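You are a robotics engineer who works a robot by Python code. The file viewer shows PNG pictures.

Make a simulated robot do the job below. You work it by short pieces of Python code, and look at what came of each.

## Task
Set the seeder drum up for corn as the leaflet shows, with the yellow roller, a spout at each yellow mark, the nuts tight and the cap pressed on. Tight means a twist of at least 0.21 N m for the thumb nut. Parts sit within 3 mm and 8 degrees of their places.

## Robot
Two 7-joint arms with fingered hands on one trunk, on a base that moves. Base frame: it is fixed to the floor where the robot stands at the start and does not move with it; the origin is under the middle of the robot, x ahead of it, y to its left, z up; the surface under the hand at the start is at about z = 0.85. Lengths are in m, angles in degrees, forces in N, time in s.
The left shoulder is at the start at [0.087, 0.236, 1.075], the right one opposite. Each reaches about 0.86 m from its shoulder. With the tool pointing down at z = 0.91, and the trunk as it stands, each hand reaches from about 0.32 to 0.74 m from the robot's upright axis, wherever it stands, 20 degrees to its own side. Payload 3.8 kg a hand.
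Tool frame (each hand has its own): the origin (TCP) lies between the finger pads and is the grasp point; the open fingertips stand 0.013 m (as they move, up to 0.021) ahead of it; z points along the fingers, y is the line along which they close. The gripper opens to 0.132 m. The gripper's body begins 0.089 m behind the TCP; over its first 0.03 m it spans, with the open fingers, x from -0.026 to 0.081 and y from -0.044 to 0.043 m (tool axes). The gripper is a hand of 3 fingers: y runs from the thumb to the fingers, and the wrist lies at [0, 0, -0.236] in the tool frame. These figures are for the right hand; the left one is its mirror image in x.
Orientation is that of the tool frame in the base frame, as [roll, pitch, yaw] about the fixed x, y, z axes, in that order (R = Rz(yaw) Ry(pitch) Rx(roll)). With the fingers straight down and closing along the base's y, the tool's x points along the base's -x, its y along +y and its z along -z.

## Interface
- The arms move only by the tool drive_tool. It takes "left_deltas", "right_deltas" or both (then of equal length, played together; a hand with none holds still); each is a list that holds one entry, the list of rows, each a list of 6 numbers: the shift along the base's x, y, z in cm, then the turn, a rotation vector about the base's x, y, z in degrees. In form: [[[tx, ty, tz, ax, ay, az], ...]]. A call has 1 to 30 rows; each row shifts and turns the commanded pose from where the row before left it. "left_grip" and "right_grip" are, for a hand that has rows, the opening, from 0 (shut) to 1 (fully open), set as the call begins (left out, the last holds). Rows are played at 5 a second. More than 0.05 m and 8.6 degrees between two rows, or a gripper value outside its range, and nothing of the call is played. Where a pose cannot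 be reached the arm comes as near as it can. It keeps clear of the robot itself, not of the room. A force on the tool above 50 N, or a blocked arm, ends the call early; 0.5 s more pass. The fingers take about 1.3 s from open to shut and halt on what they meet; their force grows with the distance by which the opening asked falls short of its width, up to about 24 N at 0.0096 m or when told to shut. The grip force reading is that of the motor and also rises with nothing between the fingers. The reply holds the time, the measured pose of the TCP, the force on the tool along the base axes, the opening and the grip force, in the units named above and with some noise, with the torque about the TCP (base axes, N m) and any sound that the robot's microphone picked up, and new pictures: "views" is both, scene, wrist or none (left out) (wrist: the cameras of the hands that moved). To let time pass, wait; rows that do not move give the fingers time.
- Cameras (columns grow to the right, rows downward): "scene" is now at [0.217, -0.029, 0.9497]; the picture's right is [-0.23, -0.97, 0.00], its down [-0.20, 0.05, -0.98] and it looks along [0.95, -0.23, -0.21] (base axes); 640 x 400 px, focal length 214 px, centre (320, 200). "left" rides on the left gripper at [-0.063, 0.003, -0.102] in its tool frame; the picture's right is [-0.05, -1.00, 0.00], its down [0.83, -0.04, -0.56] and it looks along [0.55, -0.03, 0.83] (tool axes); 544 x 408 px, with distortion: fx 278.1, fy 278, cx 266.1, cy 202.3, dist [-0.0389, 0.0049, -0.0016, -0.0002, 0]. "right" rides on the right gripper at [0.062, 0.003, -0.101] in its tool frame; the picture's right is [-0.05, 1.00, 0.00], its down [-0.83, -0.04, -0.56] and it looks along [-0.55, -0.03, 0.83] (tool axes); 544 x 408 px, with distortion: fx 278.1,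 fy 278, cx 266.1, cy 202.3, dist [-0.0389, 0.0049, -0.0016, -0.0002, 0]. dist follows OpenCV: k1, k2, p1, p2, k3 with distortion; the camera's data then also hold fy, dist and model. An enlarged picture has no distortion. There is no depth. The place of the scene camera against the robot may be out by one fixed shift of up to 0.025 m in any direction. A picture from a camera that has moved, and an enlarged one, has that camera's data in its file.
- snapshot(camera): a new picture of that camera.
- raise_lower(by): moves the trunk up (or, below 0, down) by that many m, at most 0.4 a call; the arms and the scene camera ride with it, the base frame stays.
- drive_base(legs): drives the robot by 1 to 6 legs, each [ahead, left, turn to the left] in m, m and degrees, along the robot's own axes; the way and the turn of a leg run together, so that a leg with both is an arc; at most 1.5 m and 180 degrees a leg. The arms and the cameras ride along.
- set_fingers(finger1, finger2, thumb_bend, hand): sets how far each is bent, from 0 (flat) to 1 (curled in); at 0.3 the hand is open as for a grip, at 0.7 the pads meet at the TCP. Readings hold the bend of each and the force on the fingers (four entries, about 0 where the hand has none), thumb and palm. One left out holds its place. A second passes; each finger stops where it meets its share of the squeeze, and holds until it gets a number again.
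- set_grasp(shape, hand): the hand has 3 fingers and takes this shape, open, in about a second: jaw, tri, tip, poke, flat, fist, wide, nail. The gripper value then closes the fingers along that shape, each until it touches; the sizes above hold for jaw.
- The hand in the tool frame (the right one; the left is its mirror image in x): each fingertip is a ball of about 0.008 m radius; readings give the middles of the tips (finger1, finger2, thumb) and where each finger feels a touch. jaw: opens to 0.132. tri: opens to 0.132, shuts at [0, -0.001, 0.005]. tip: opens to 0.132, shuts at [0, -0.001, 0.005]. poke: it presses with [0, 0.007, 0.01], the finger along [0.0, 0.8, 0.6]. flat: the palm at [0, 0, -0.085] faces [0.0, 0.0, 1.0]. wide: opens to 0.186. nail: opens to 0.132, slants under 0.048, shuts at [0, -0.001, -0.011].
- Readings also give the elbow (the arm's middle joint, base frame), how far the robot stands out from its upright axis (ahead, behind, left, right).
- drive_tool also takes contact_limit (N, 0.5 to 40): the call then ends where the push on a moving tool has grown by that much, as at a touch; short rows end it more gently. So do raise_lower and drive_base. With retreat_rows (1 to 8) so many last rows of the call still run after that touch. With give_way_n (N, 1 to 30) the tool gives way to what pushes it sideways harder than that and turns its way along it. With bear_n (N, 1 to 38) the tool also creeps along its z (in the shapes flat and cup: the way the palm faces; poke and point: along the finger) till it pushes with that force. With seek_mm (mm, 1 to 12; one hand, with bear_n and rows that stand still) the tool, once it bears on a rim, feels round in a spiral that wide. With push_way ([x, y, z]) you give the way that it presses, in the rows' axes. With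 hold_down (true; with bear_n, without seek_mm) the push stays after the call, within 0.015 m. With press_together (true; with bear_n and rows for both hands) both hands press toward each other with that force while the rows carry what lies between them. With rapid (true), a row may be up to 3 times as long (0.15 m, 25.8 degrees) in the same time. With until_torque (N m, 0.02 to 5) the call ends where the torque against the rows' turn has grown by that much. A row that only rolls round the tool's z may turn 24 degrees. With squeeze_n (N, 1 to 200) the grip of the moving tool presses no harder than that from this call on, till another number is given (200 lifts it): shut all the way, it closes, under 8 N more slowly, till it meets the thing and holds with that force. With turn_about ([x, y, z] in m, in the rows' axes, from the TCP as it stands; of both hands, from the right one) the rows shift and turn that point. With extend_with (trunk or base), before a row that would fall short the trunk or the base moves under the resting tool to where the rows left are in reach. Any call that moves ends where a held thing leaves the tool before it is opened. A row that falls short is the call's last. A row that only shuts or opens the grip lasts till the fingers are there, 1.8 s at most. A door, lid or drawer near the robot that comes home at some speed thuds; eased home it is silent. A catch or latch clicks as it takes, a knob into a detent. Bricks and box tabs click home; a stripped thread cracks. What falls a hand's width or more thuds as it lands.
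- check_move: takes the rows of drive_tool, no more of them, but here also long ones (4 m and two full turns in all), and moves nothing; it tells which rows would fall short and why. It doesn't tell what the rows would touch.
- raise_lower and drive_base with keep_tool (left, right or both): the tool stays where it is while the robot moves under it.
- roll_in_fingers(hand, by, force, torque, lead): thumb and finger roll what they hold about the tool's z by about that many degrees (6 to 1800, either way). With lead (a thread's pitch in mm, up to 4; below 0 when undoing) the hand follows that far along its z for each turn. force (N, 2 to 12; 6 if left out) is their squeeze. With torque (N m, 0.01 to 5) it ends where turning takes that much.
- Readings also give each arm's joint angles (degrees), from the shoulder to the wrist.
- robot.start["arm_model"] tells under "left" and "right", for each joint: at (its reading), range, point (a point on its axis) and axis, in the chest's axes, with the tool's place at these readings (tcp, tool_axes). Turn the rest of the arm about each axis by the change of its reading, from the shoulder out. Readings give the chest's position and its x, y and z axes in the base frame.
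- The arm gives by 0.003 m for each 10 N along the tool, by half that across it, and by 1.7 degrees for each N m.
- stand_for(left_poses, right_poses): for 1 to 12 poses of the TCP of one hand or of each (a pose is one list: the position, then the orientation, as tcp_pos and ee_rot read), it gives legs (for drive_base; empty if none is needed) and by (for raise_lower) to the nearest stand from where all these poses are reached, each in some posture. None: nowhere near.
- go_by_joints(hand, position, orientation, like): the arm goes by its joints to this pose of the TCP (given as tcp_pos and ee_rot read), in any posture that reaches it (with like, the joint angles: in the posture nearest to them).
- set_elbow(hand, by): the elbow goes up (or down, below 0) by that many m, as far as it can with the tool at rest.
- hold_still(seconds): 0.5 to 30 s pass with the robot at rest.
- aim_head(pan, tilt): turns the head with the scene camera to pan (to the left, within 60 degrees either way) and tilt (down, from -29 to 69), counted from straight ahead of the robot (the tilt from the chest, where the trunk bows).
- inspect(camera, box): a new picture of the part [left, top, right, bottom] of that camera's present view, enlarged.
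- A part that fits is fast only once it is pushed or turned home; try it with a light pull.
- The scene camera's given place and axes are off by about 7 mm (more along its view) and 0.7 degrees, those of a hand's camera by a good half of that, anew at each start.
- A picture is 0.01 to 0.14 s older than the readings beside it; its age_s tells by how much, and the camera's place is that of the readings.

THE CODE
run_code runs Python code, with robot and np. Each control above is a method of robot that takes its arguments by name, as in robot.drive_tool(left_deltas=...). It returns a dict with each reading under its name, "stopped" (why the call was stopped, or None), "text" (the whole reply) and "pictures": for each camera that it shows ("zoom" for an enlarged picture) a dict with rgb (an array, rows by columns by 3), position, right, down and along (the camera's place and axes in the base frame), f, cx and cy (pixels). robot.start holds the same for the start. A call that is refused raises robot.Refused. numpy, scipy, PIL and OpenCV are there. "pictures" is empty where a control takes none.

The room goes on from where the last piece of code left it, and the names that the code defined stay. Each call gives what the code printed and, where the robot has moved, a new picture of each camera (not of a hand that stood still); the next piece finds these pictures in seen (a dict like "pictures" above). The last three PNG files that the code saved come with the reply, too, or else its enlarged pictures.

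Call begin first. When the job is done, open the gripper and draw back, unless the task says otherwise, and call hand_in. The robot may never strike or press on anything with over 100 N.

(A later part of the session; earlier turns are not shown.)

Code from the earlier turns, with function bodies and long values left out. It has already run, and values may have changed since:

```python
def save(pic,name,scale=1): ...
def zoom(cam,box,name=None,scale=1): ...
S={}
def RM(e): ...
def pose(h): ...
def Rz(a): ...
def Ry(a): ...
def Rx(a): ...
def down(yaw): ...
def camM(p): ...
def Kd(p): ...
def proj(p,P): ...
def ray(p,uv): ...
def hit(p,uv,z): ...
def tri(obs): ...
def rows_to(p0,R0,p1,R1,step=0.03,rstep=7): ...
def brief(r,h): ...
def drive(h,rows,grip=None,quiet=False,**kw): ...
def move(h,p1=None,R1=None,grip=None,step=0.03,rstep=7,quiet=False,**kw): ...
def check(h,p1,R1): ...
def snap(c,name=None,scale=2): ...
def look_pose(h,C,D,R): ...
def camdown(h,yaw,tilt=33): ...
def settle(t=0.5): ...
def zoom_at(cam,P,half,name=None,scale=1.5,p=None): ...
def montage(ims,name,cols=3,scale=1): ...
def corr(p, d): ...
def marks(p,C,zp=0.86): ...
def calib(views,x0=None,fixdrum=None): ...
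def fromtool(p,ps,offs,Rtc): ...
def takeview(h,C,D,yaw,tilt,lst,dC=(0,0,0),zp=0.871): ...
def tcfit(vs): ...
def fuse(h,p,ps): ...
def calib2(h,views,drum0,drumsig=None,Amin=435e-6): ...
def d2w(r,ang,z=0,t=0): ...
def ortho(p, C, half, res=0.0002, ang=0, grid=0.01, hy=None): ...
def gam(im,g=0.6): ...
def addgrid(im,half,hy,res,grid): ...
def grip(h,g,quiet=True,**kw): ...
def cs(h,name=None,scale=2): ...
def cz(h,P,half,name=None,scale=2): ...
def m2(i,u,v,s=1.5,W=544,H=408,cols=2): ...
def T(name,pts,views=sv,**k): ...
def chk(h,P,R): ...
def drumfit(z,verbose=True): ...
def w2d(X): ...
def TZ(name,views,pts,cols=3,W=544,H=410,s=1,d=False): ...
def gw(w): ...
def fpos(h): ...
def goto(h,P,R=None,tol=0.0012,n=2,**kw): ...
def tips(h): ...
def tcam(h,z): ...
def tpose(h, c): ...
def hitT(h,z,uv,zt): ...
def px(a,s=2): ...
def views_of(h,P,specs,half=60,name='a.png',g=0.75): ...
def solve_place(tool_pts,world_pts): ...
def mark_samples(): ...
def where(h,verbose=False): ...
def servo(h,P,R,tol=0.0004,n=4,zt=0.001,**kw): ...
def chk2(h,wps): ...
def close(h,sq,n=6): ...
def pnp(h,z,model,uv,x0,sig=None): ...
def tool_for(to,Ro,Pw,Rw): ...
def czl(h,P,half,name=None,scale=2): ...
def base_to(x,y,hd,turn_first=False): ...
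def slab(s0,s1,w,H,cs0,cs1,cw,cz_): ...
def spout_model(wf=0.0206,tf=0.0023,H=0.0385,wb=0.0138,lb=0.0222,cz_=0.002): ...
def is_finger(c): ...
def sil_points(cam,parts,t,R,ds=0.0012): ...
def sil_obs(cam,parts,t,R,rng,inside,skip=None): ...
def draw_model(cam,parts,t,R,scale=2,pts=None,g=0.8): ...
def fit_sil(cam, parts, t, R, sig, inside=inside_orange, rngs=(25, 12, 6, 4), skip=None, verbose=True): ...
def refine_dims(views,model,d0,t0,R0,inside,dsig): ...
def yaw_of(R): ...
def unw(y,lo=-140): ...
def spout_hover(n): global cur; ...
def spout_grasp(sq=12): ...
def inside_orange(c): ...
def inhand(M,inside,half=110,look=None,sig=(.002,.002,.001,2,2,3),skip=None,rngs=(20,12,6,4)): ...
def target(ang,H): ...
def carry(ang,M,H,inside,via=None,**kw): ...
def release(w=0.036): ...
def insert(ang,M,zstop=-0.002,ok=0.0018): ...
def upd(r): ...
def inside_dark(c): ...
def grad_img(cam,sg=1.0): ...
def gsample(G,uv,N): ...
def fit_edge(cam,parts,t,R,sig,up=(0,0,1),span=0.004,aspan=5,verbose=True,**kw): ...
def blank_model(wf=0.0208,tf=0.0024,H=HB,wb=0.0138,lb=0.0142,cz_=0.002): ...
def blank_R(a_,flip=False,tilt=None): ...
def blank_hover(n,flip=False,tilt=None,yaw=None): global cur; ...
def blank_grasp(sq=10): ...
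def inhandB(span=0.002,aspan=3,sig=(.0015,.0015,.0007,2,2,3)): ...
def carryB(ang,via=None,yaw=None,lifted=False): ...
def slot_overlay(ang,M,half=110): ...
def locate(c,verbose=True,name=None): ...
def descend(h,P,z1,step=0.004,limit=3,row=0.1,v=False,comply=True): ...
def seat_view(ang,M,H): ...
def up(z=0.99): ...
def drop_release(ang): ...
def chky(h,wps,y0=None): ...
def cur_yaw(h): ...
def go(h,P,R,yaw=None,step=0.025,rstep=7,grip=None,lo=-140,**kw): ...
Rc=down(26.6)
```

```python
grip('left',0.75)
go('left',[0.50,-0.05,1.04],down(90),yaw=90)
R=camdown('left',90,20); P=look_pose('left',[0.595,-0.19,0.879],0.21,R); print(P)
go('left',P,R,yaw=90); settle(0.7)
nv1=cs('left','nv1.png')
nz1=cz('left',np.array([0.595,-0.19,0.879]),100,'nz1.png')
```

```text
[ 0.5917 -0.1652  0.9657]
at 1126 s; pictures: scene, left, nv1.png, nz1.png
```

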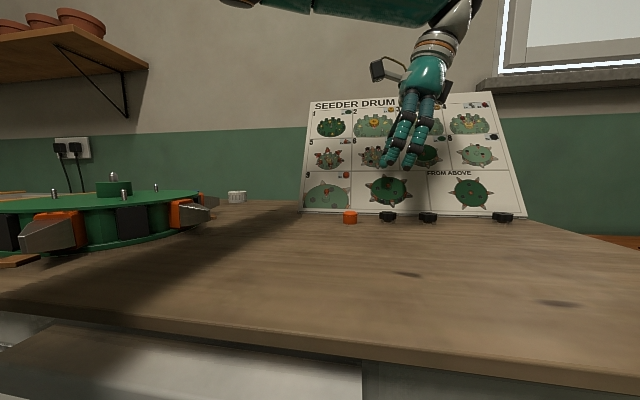

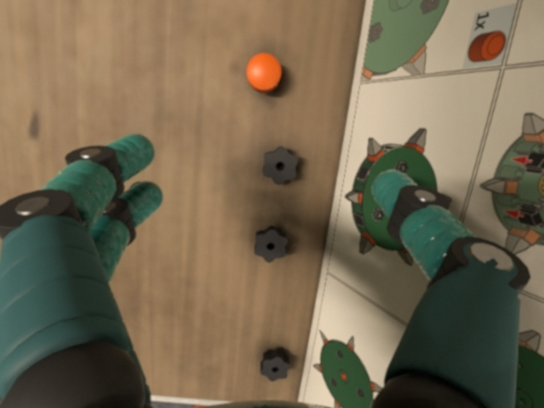

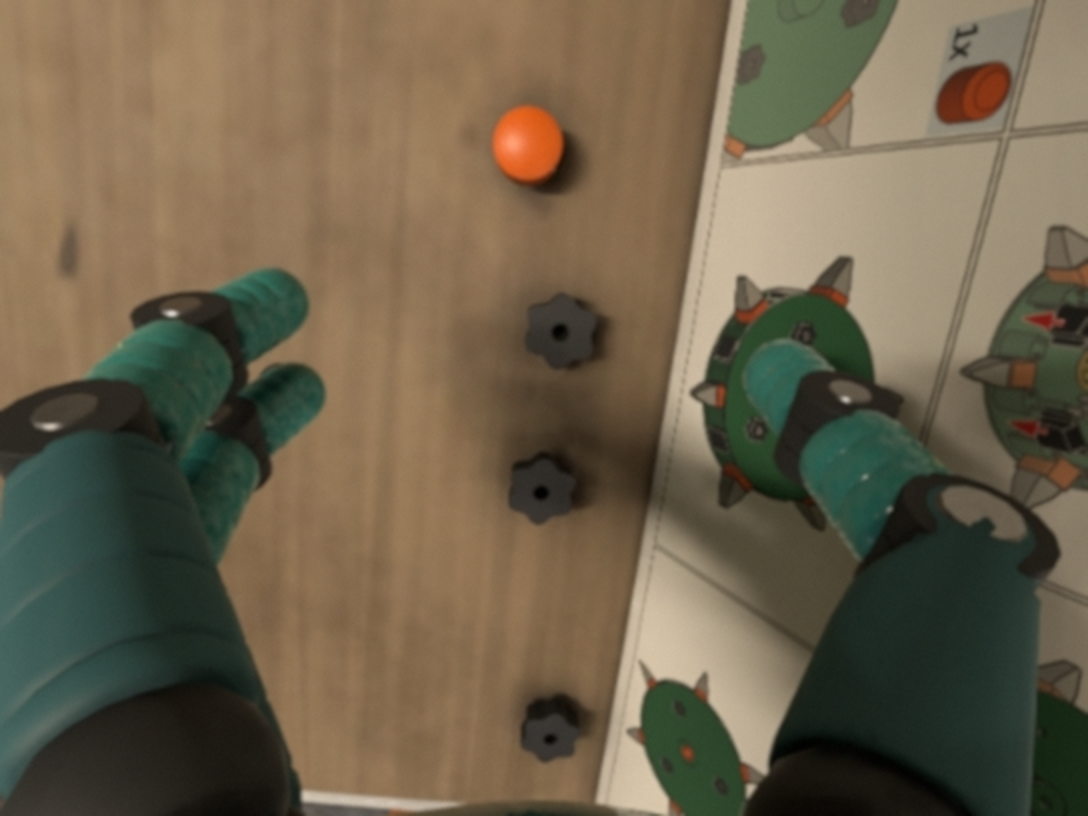

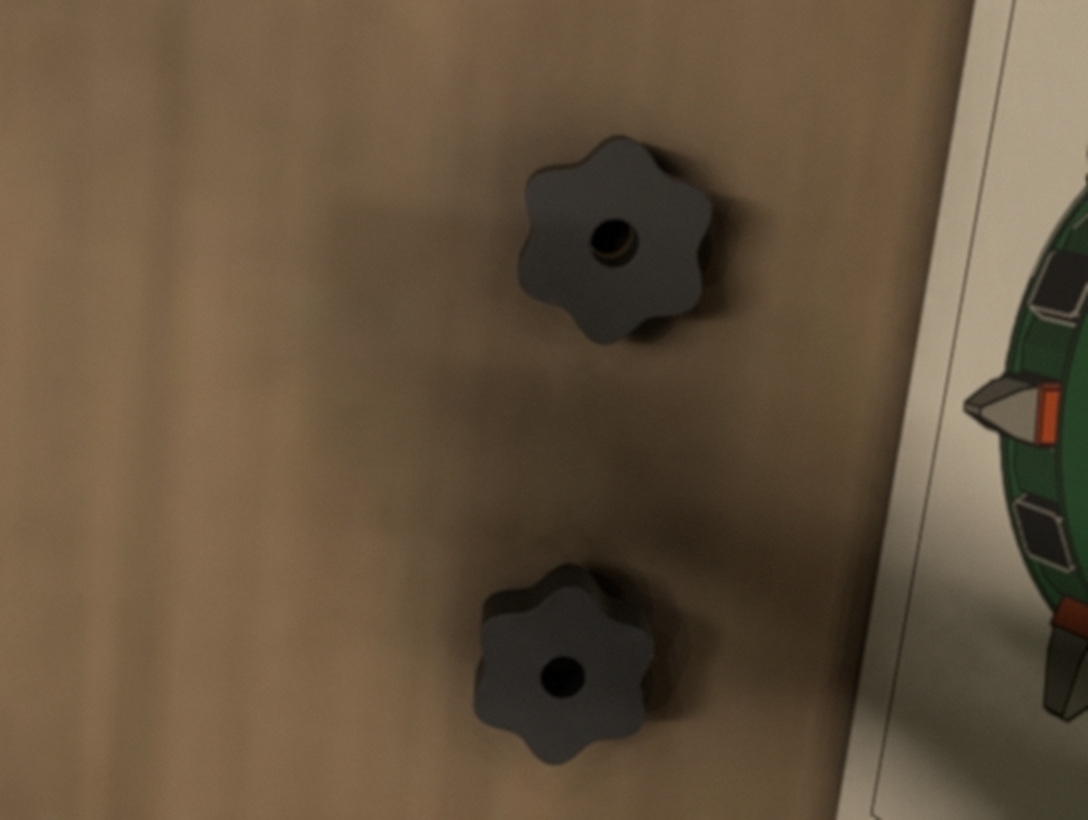

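```python
nz3=cz('left',np.array([0.605,-0.31,0.879]),50)
nzc=cz('left',np.array([0.589,-0.10,0.881]),50)
go('left',P+[0,-0.10,0],R,yaw=90); settle(0.7)
nz4=cz('left',np.array([0.595,-0.19,0.879]),100,'nz4.png')
nz5=cz('left',np.array([0.605,-0.31,0.879]),50)
montage([gam(o['rgb'],0.7) for o in (nz3,nz5,nzc)],'m.png',3)
```

```text
at 1128 s; pictures: scene, left, nz4.png, m.png
```

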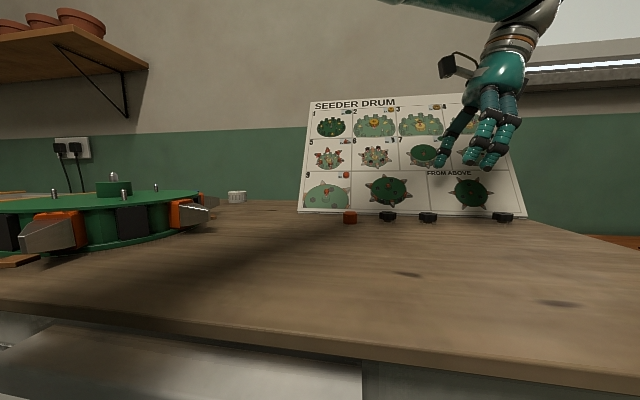

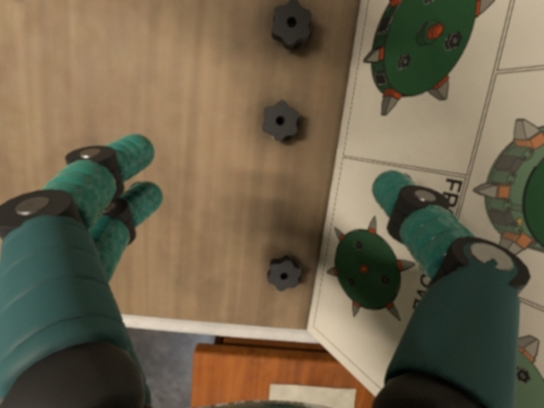

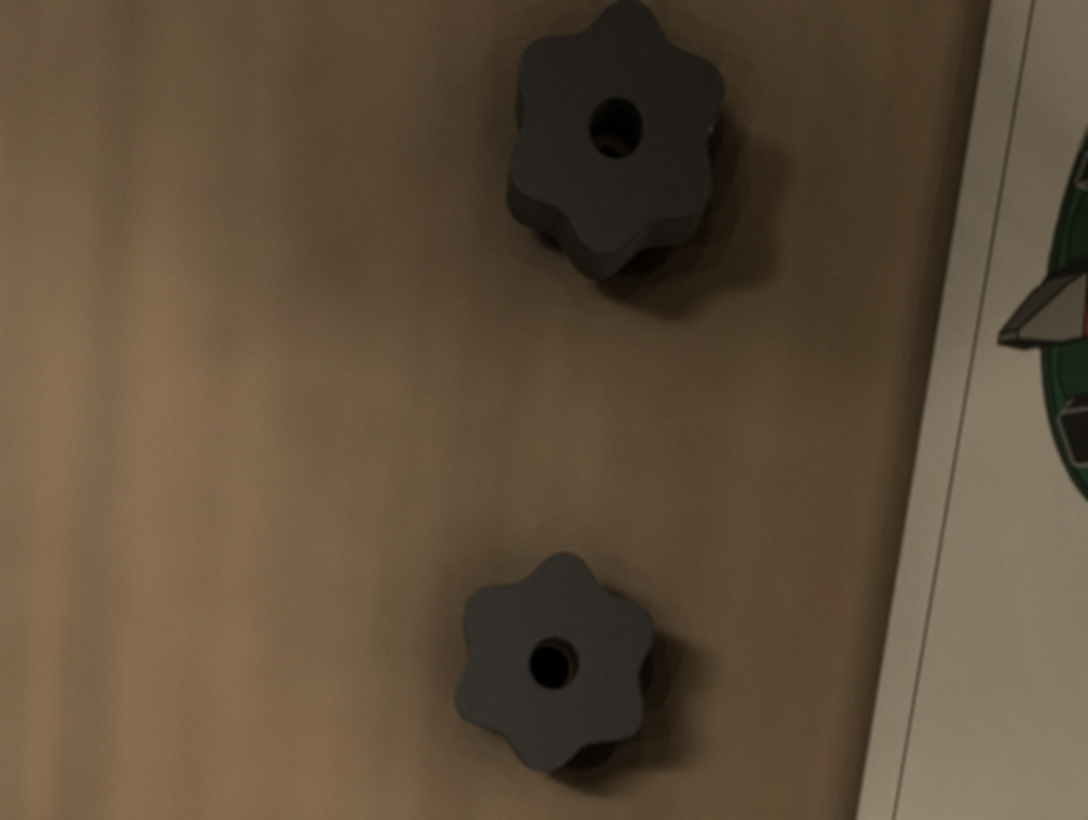

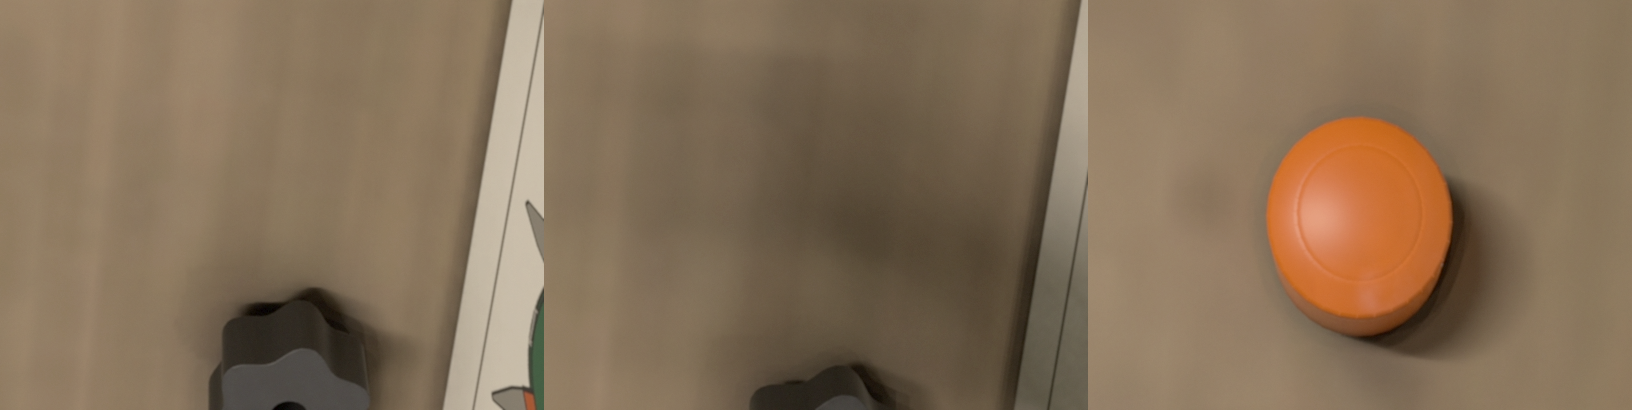

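```python
for a,b in [((614.5,242),(616,127)),((562.5,677),(553.5,663))]:
    print(tri([(nz1,px(a)),(nz4,px(b))]))
p=cs('left'); print(hit(p,(284.5,276),0.879))
nz6=cz('left',hit(p,(284.5,276),0.879),46,'nz6.png')
```

```text
(array([ 0.6034, -0.1657,  0.8781]), [array([-1.7, -0.1]), array([1.9, 0.1])])
(array([ 0.5995, -0.2309,  0.8779]), [array([-1.6, -0.1]), array([1.7, 0.1])])
[ 0.6101 -0.3531  0.879 ]
at 1128 s; pictures: nz6.png
```

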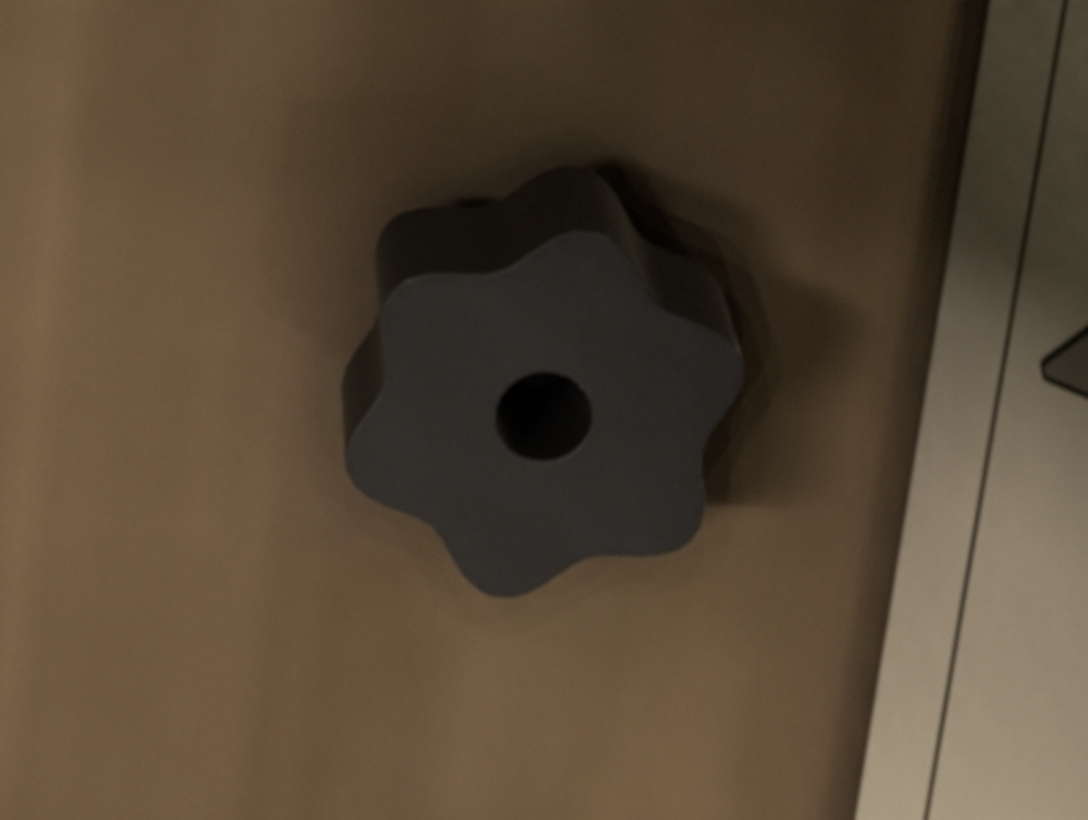

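```python
def star(z,c,pts,zz=0.878):
    C=hit(z,px(c),zz); o=[]
    for q in pts:
        v=hit(z,px(q),zz)-C; o.append((round(np.linalg.norm(v)*1000,1),round(np.degrees(np.arctan2(v[1],v[0])),1)))
    print(C,o); return C
N1=star(nz1,(614.5,242),[(621,135),(710,203),(698,302),(602,344),(520,281),(531,180),(697,255),(526,230),(638,242)])
N2=star(nz4,(553.5,663),[(566,552),(652,622),(640,724),(543,771),(457,707),(470,599)])
N3=star(nz6,(544,416),[(590,232),(743,372),(690,542),(501,597),(347,460),(400,283),(703,455),(383,380),(592,416)])
CAP=hit(nzc,(1360.5-1088,213.5),0.882); print(CAP, hit(nzc,(1452-1088,215),0.879)-hit(nzc,(1267-1088,215),0.879))
```

```text
[ 0.6039 -0.1658  0.878 ] [(np.float64(14.6), np.float64(89.9)), (np.float64(14.2), np.float64(24.9)), (np.float64(14.6), np.float64(-32.7)), (np.float64(14.5), np.float64(-93.6)), (np.float64(14.2), np.float64(-154.9)), (np.float64(14.4), np.float64(146.4)), (np.float64(11.7), np.float64(-6.3)), (np.float64(12.4), np.float64(174.9)), (np.float64(3.3), np.float64(2.6))]
[ 0.599  -0.2309  0.878 ] [(np.float64(14.3), np.float64(86.8)), (np.float64(14.3), np.float64(24.8)), (np.float64(14.4), np.float64(-31.0)), (np.float64(14.4), np.float64(-92.3)), (np.float64(14.4), np.float64(-153.4)), (np.float64(14.0), np.float64(146.8))]
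[ 0.6099 -0.3539  0.878 ] [(np.float64(14.3), np.float64(80.8)), (np.float64(14.3), np.float64(15.9)), (np.float64(14.5), np.float64(-40.4)), (np.float64(14.4), np.float64(-98.6)), (np.float64(14.2), np.float64(-163.9)), (np.float64(14.4), np.float64(137.7)), (np.float64(11.7), np.float64(-12.7)), (np.float64(11.7), np.float64(168.6)), (np.float64(3.4), np.float64(2.2))]
[ 0.5889 -0.1008  0.882 ] [0.0239 0.0012 0.    ]
at 1128 s; pictures: none, as the robot has not moved
```

```python
go('left',[0.50,-0.10,0.99],down(90),yaw=90)
go('left',[0.47,-0.062,0.94],down(6),yaw=6)
ims=[]
for sh in ('jaw','tip'):
    upd(robot.set_grasp(shape=sh,hand='left'))
    for w in (0.034,0.023):
        grip('left',gw(w)); settle(0.5)
        z=zoom('scene',[220,60,420,220]); ims.append(z); print(sh,w,S['left_width'],S['left_fingertips'],S['left_bend'])
montage(ims,'m.png',2,1.3)
print(z['rgb'].shape,z['f'],z['cx'],z['cy'],pose('left')[0])
```

```text
jaw 0.034 0.033 [[-0.0118, 0.024, 0.0051], [0.0118, 0.0253, 0.0054], [0.0001, -0.0259, 0.0035]] [0.6, 0.6, 0.6]
jaw 0.023 0.0229 [[-0.0123, 0.0189, 0.0051], [0.0118, 0.0184, 0.0042], [-0.0002, -0.0212, 0.0037]] [0.63, 0.63, 0.63]
tip 0.034 0.0342 [[-0.0115, 0.0247, 0.0064], [0.012, 0.0254, 0.0056], [0.0001, -0.0258, 0.0035]] [0.6, 0.59, 0.59]
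tip 0.023 0.0211 [[-0.0117, 0.0202, 0.0054], [0.0117, 0.0194, 0.0046], [0.0005, -0.0199, 0.0037]] [0.63, 0.63, 0.64]
(400, 640, 3) 536.2 320.0 350.0 [ 0.4703 -0.0623  0.9416]
at 1144 s; pictures: scene, left, m.png
```

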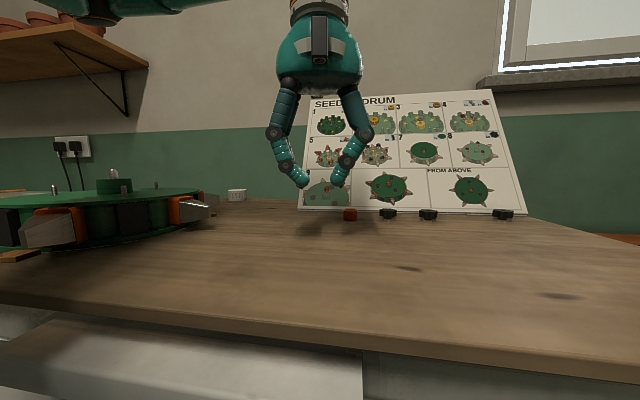

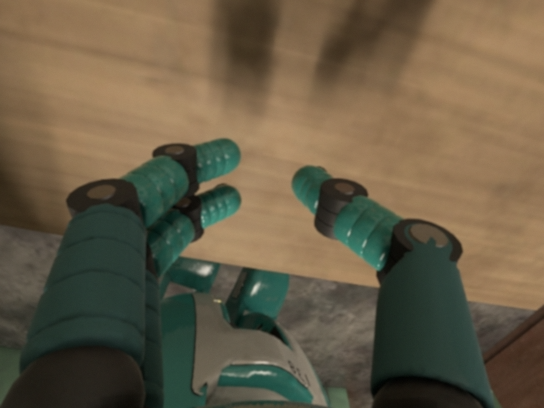

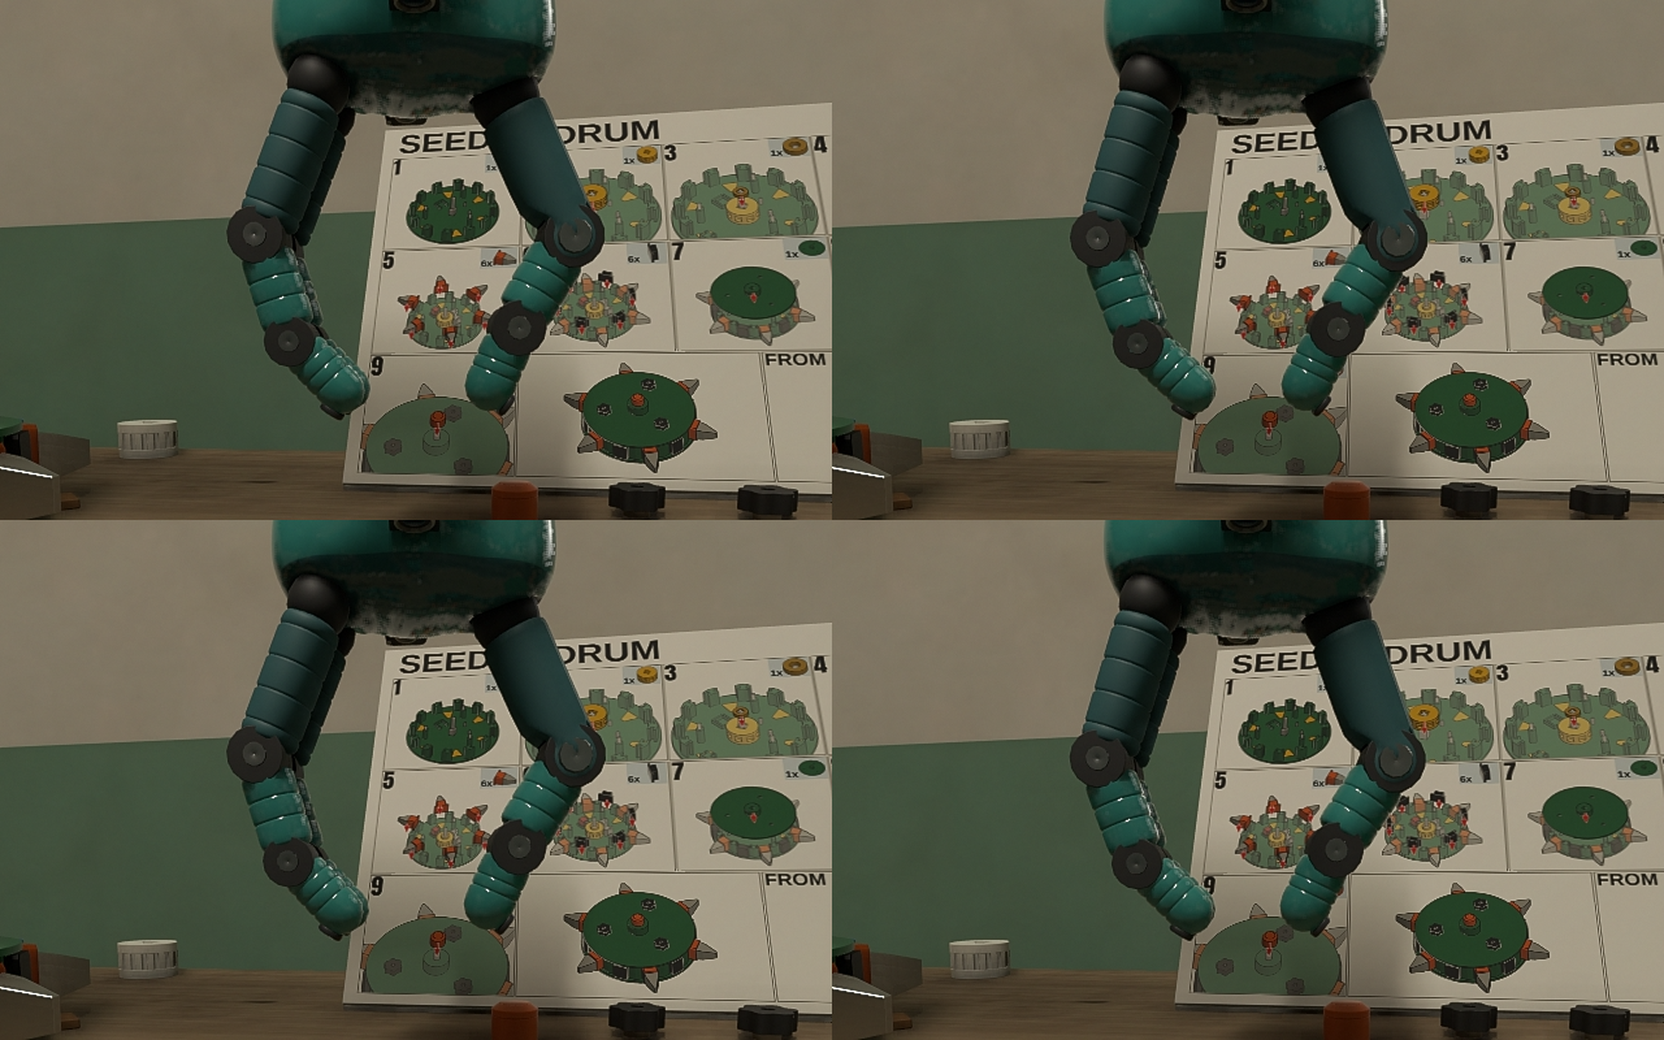

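```python
upd(robot.set_grasp(shape='jaw',hand='left')); grip('left',gw(0.040))
go('left',[0.52,-0.12,0.96],down(147),yaw=147)
Rn=down(147)
go('left',[N1[0],N1[1],0.93],Rn,yaw=147)
goto('left',[N1[0],N1[1],0.90],Rn,tol=0.001)
z=cz('left',N1,60,'z.png'); print(proj(z,N1)*2, S['left_joint angles'])
```

```text
t=1155.9 left p=[ 0.6041 -0.1662  0.9005] e=[-179.8, -0.2, -32.9] F=[0.4, -0.4, 0.0] T=[-0.01, -0.02, -0.01] w=0.0404 g=0.1 stop=None
[[541.2311 409.5873]] [128.8, 56.7, -96.4, 87.5, -71.3, 79.7, 135.5]
at 1156 s; pictures: scene, left, z.png
```

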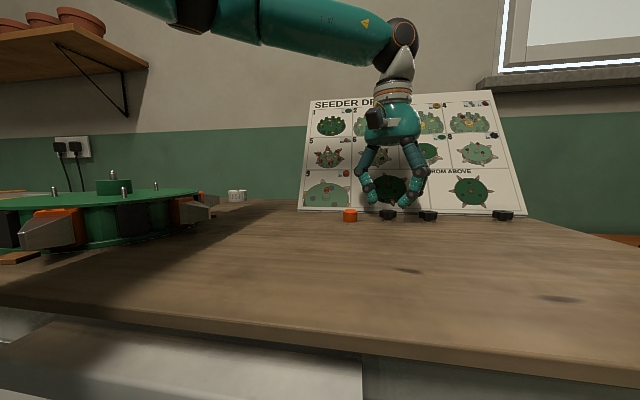

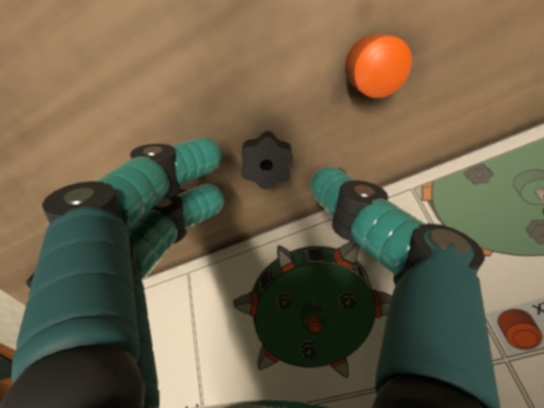

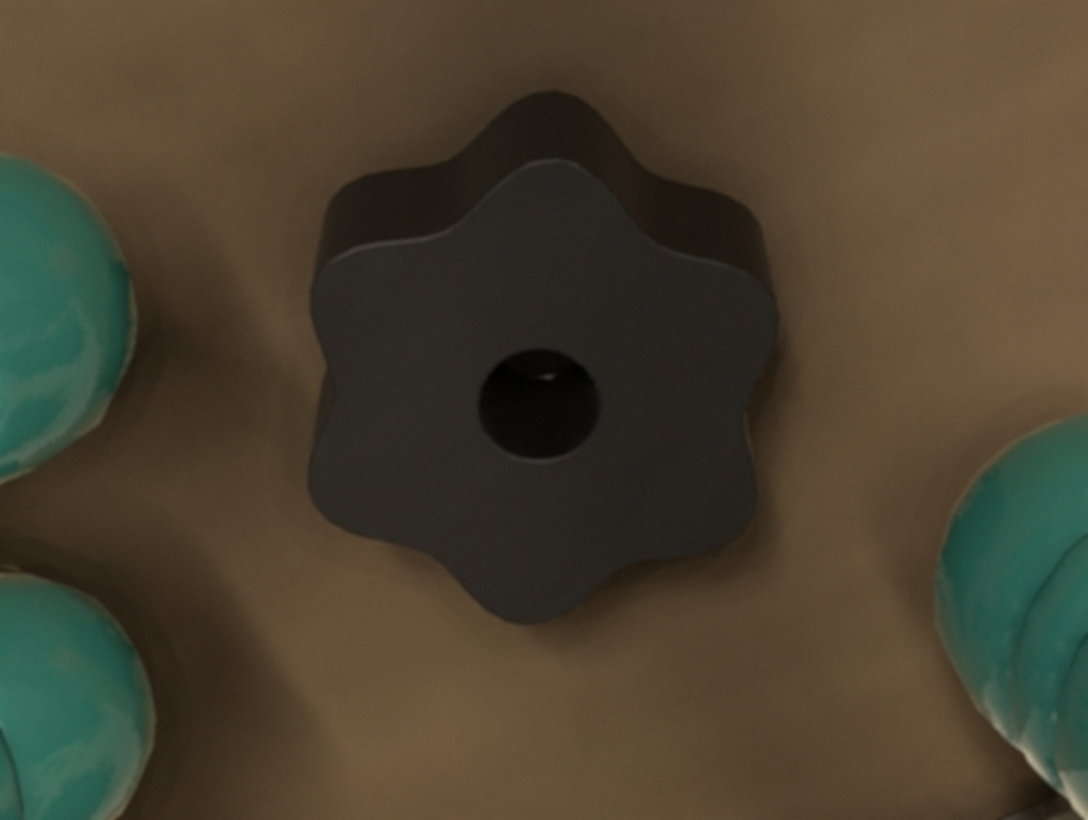

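```python
grip('left',gw(0.033))
r=goto('left',[N1[0],N1[1],0.878],Rn,tol=0.0008,step=0.005,contact_limit=3)
print(fpos('left'))
z=cz('left',N1,60); 
r=close('left',10)
z2=cz('left',N1,60)
drive('left',[[0,0,0.5,0,0,0]]*6)
p,R_=pose('left'); z3=cz('left',p,60)
montage([gam(o['rgb'],0.7) for o in (z,z2,z3)],'m.png',3)
zs=zoom_at('scene',p,40,'zs.png',2)
```

```text
t=1160.7 left p=[ 0.6037 -0.1662  0.8785] e=[179.8, 0.2, -32.9] F=[-1.0, -0.6, 0.9] T=[-0.03, 0.02, -0.02] w=0.0333 g=0.0 stop=None
[ 0.603  -0.1665  0.8784]
closed w 0.021 g 9.8 [5.0, 4.0, 0.1, 0.1, 8.9, 0.0] [-0.0117  0.0198  0.0048  0.0122  0.0187  0.0049  0.0003 -0.019   0.004 ] F [-0.4, -1.6, 0.2]
t=1164.8 left p=[ 0.6039 -0.1678  0.9083] e=[179.8, 0.2, -32.9] F=[1.1, -0.5, -0.4] T=[0.01, -0.01, -0.02] w=0.0212 g=10.0 stop=None
at 1165 s; pictures: scene, left, m.png, zs.png
```

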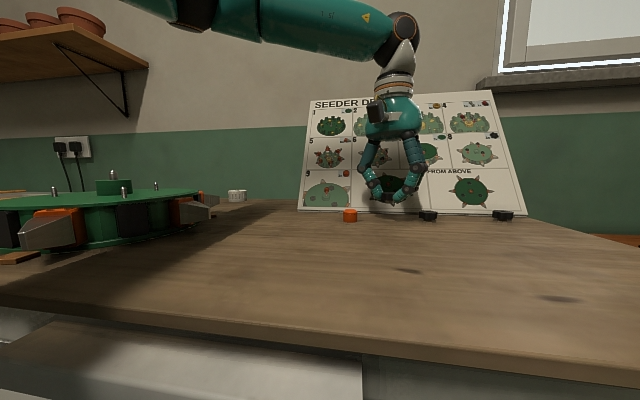

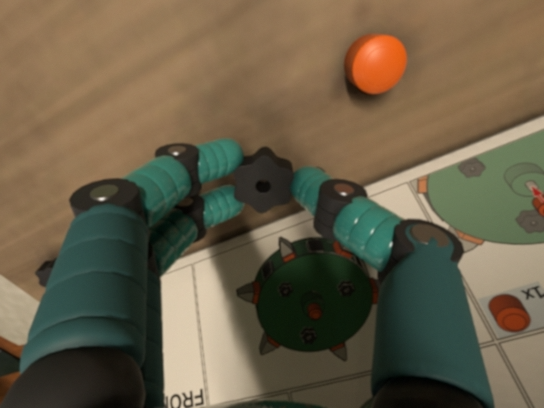

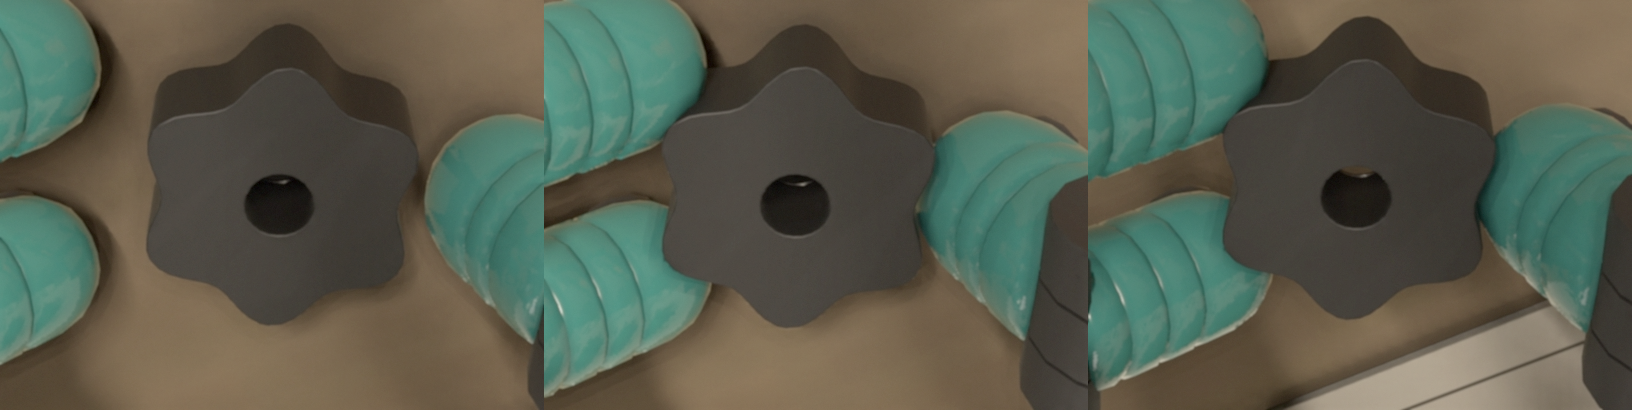

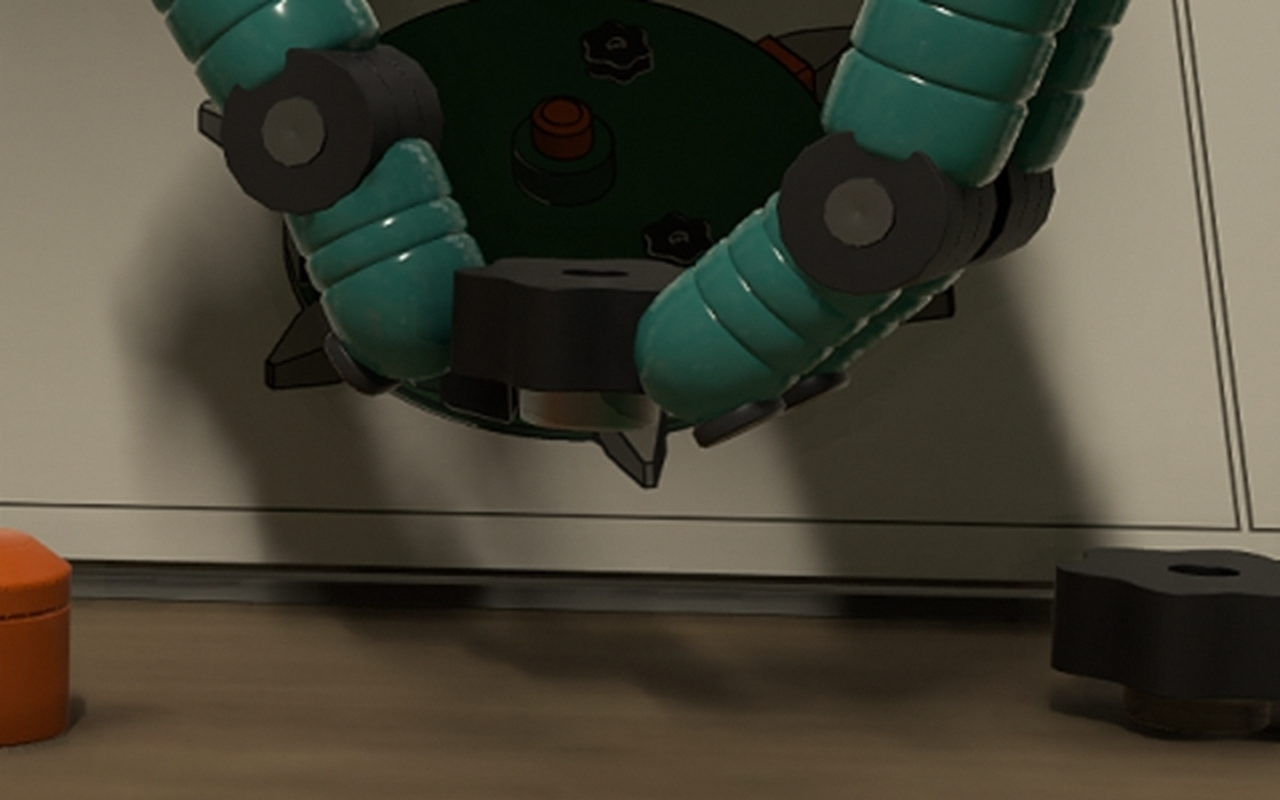

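```python
nin=hitT('left',z3,(1356.5-1088,198),0.0004); print('nut in hand',nin)
up(0.99)
STD={k:d2w(0.0681,a,0.0562) for k,a in (('A',330),('B',90),('C',210))}; print(STD)
Y0=200
print(chky('left',[(STD['A']+[0,0,0.06],Y0),(STD['A']+[0,0,0.0],Y0),(STD['A'],-100)],y0=147))
go('left',[0.56,0.05,1.0],down(170),yaw=170)
Rn=down(Y0)
go('left',STD['A']+Rn@[0.02,0,0]+[0,0,0.07],Rn,yaw=Y0)
goto('left',STD['A']+Rn@[0.02,0,0]+[0,0,0.028],Rn)
z=cz('left',(STD['A']+pose('left')[0])/2,60,'z.png'); print(proj(z,STD['A'])*2, S['left_joint angles'])
```

```text
nut in hand [0.0006 0.0011 0.0004]
{'A': array([0.5868, 0.2506, 0.9275]), 'B': array([0.4884, 0.3156, 0.9275]), 'C': array([0.4813, 0.1979, 0.9275])}
(15, 'every row is in reach')
t=1173.6 left p=[0.6054 0.2579 0.9558] e=[-179.8, -0.2, 20.1] F=[0.1, -0.3, 0.2] T=[-0.02, -0.01, 0.02] w=0.0212 g=10.2 stop=None
[[551.8763 138.0303]] [132.5, 118.2, -99.5, 102.1, -76.5, 95.0, 144.5]
at 1174 s; pictures: scene, left, z.png
```

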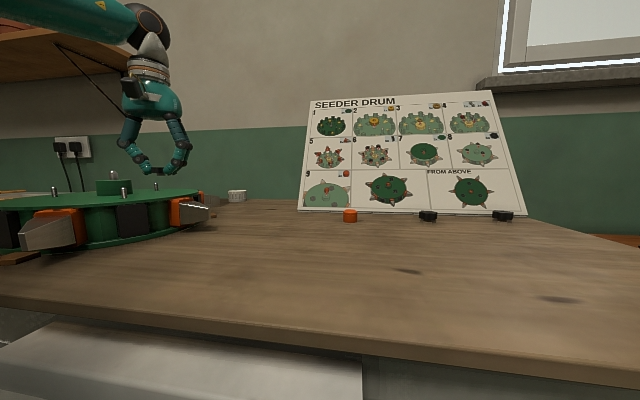

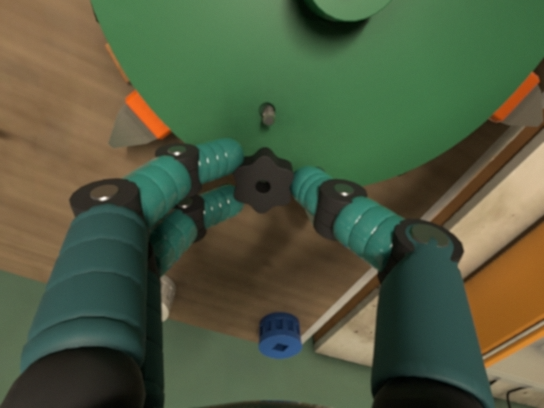

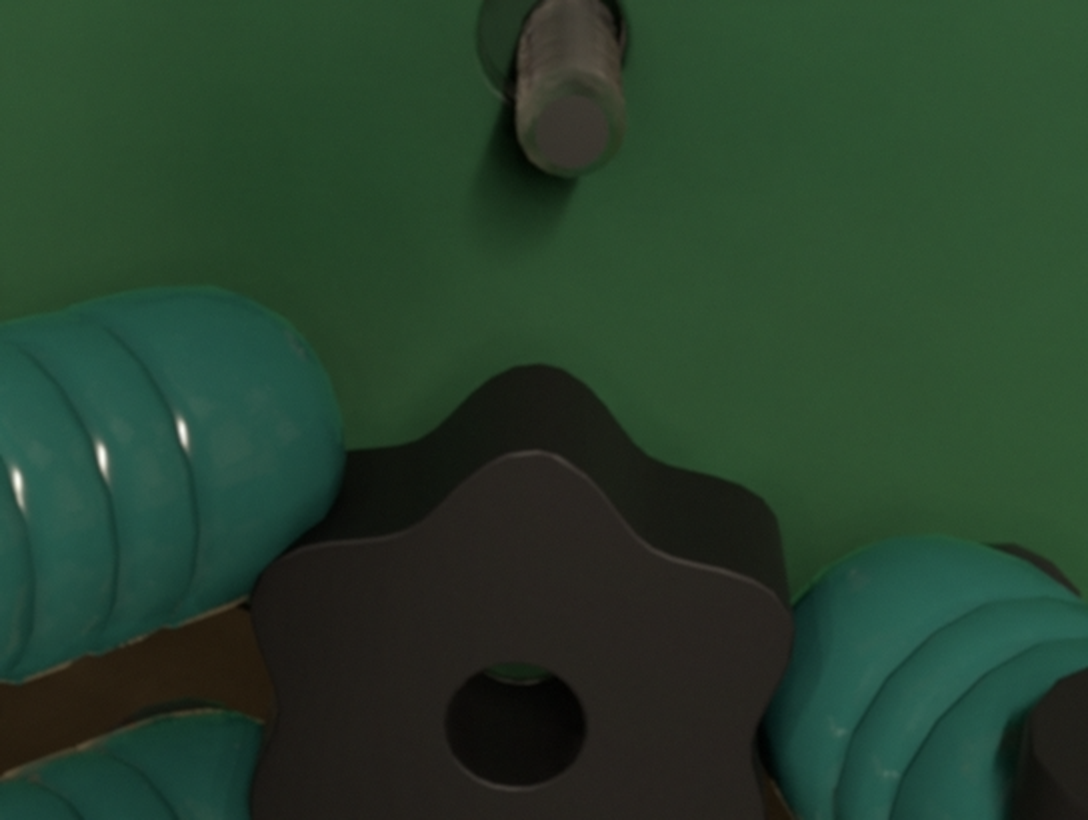

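```python
def to_stud(z,uv_stud,uv_hole,zt,zs=0.9275):
    Ps=hit(z,px(uv_stud),zs); n_=hitT('left',z,px(uv_hole),zt); tp,tR=tpose('left',z)
    d=Ps-(tp+tR@(n_+[0,0,0.015])); print('stud',Ps,'nut in hand',n_,'shift',d); return Ps,n_,d
PsA,nin,d=to_stud(z,(571,132),(516,725),0.0004)
drive('left',[list(np.array([d[0],d[1],0])*100/4)+[0,0,0]]*4+[[0,0,(d[2]+0.004)*100/3,0,0,0]]*3+[[0]*6]*2)
tp=fpos('left'); print('nut now',tp+pose('left')[1]@(nin+[0,0,0.015]))
zs=zoom('scene',[130,160,180,200],'zs.png',2)
z=cz('left',PsA,60,'z.png')
```

```text
stud [0.5861 0.2514 0.9275] nut in hand [0.0007 0.0013 0.0004] shift [-0.0202 -0.0055 -0.0131]
t=1175.5 left p=[0.5856 0.2525 0.9486] e=[-179.7, -0.2, 20.1] F=[0.3, -0.2, -0.1] T=[0.04, 0.03, 0.03] w=0.0212 g=10.1 stop=None
nut now [0.5869 0.251  0.9326]
at 1176 s; pictures: scene, left, zs.png, z.png
```

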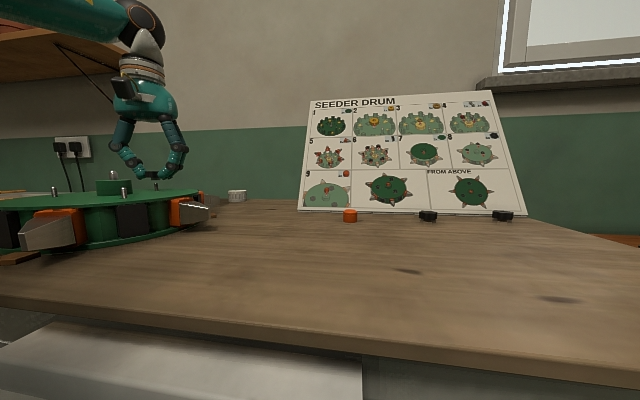

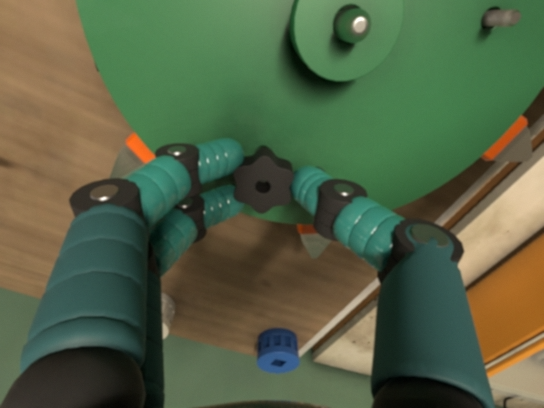

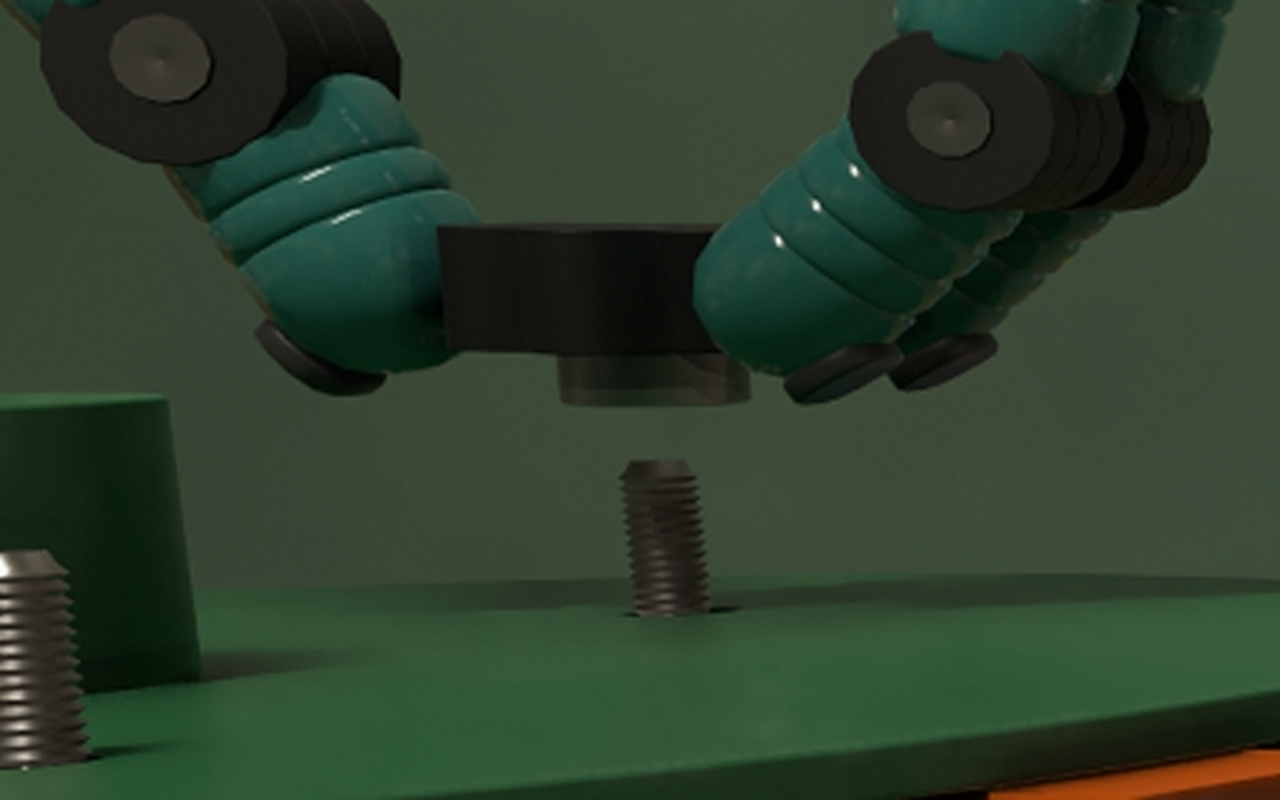

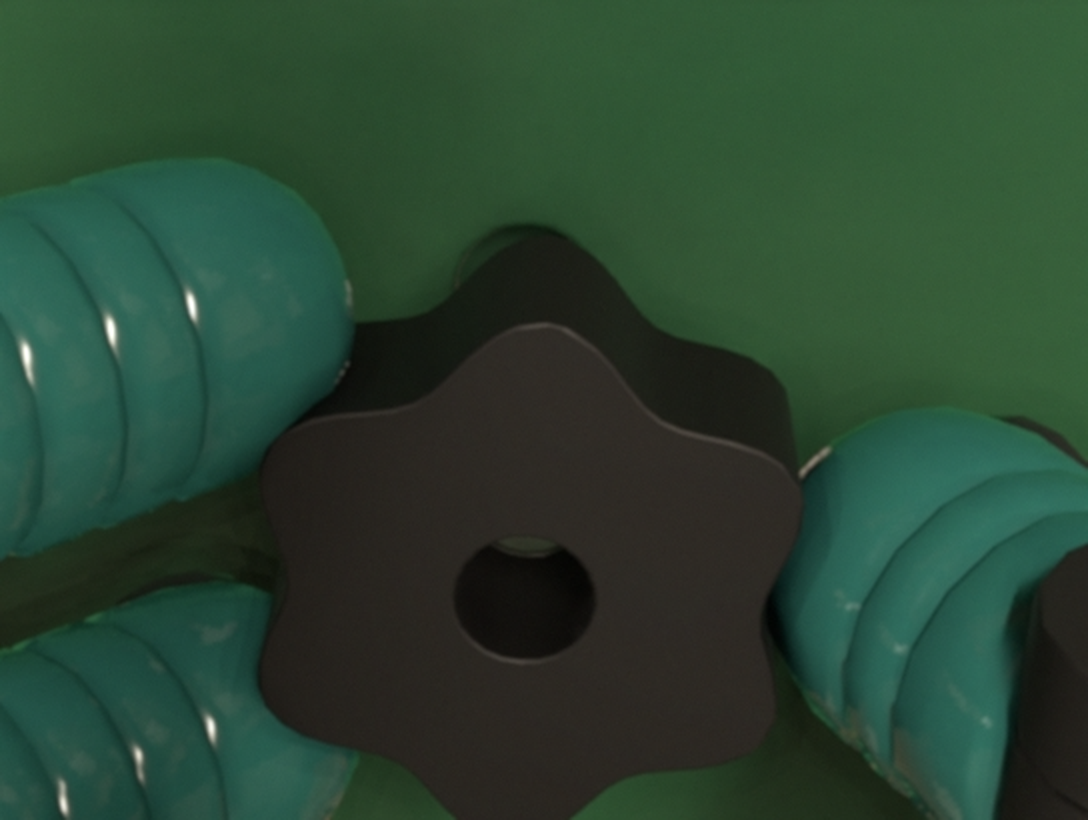

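```python
def st(h='left',n=3):
    r=drive(h,[[0]*6]*n,quiet=True); print('  p',fpos(h).round(4),'yaw',round(cur_yaw(h),1),'F',r[h+'_mean force'],'T',r[h+'_wrist_torque'],'w',r[h+'_width'],r[h+'_finger forces']); return r
r=drive('left',[[-0.03,0,-0.1,0,0,0]]+[[0,0,-0.1,0,0,0]]*9,contact_limit=2.5)
st()
zs=zoom('scene',[130,160,180,200],'zs.png',2)
z=cz('left',pose('left')[0],60,'z.png')
```

```text
t=1177.9 left p=[0.5884 0.2521 0.9379] e=[-179.8, -0.2, 20.1] F=[0.0, 0.1, -0.2] T=[0.01, 0.02, 0.01] w=0.0212 g=9.8 stop=None
  p [0.5874 0.2521 0.9376] yaw 200.1 F [-0.08, -0.23, -0.19] T [0.0, -0.02, -0.02] w 0.0212 [5.1, 4.3, 0.0, 0.1, 8.7, 0.0]
at 1179 s; pictures: scene, left, zs.png, z.png
```

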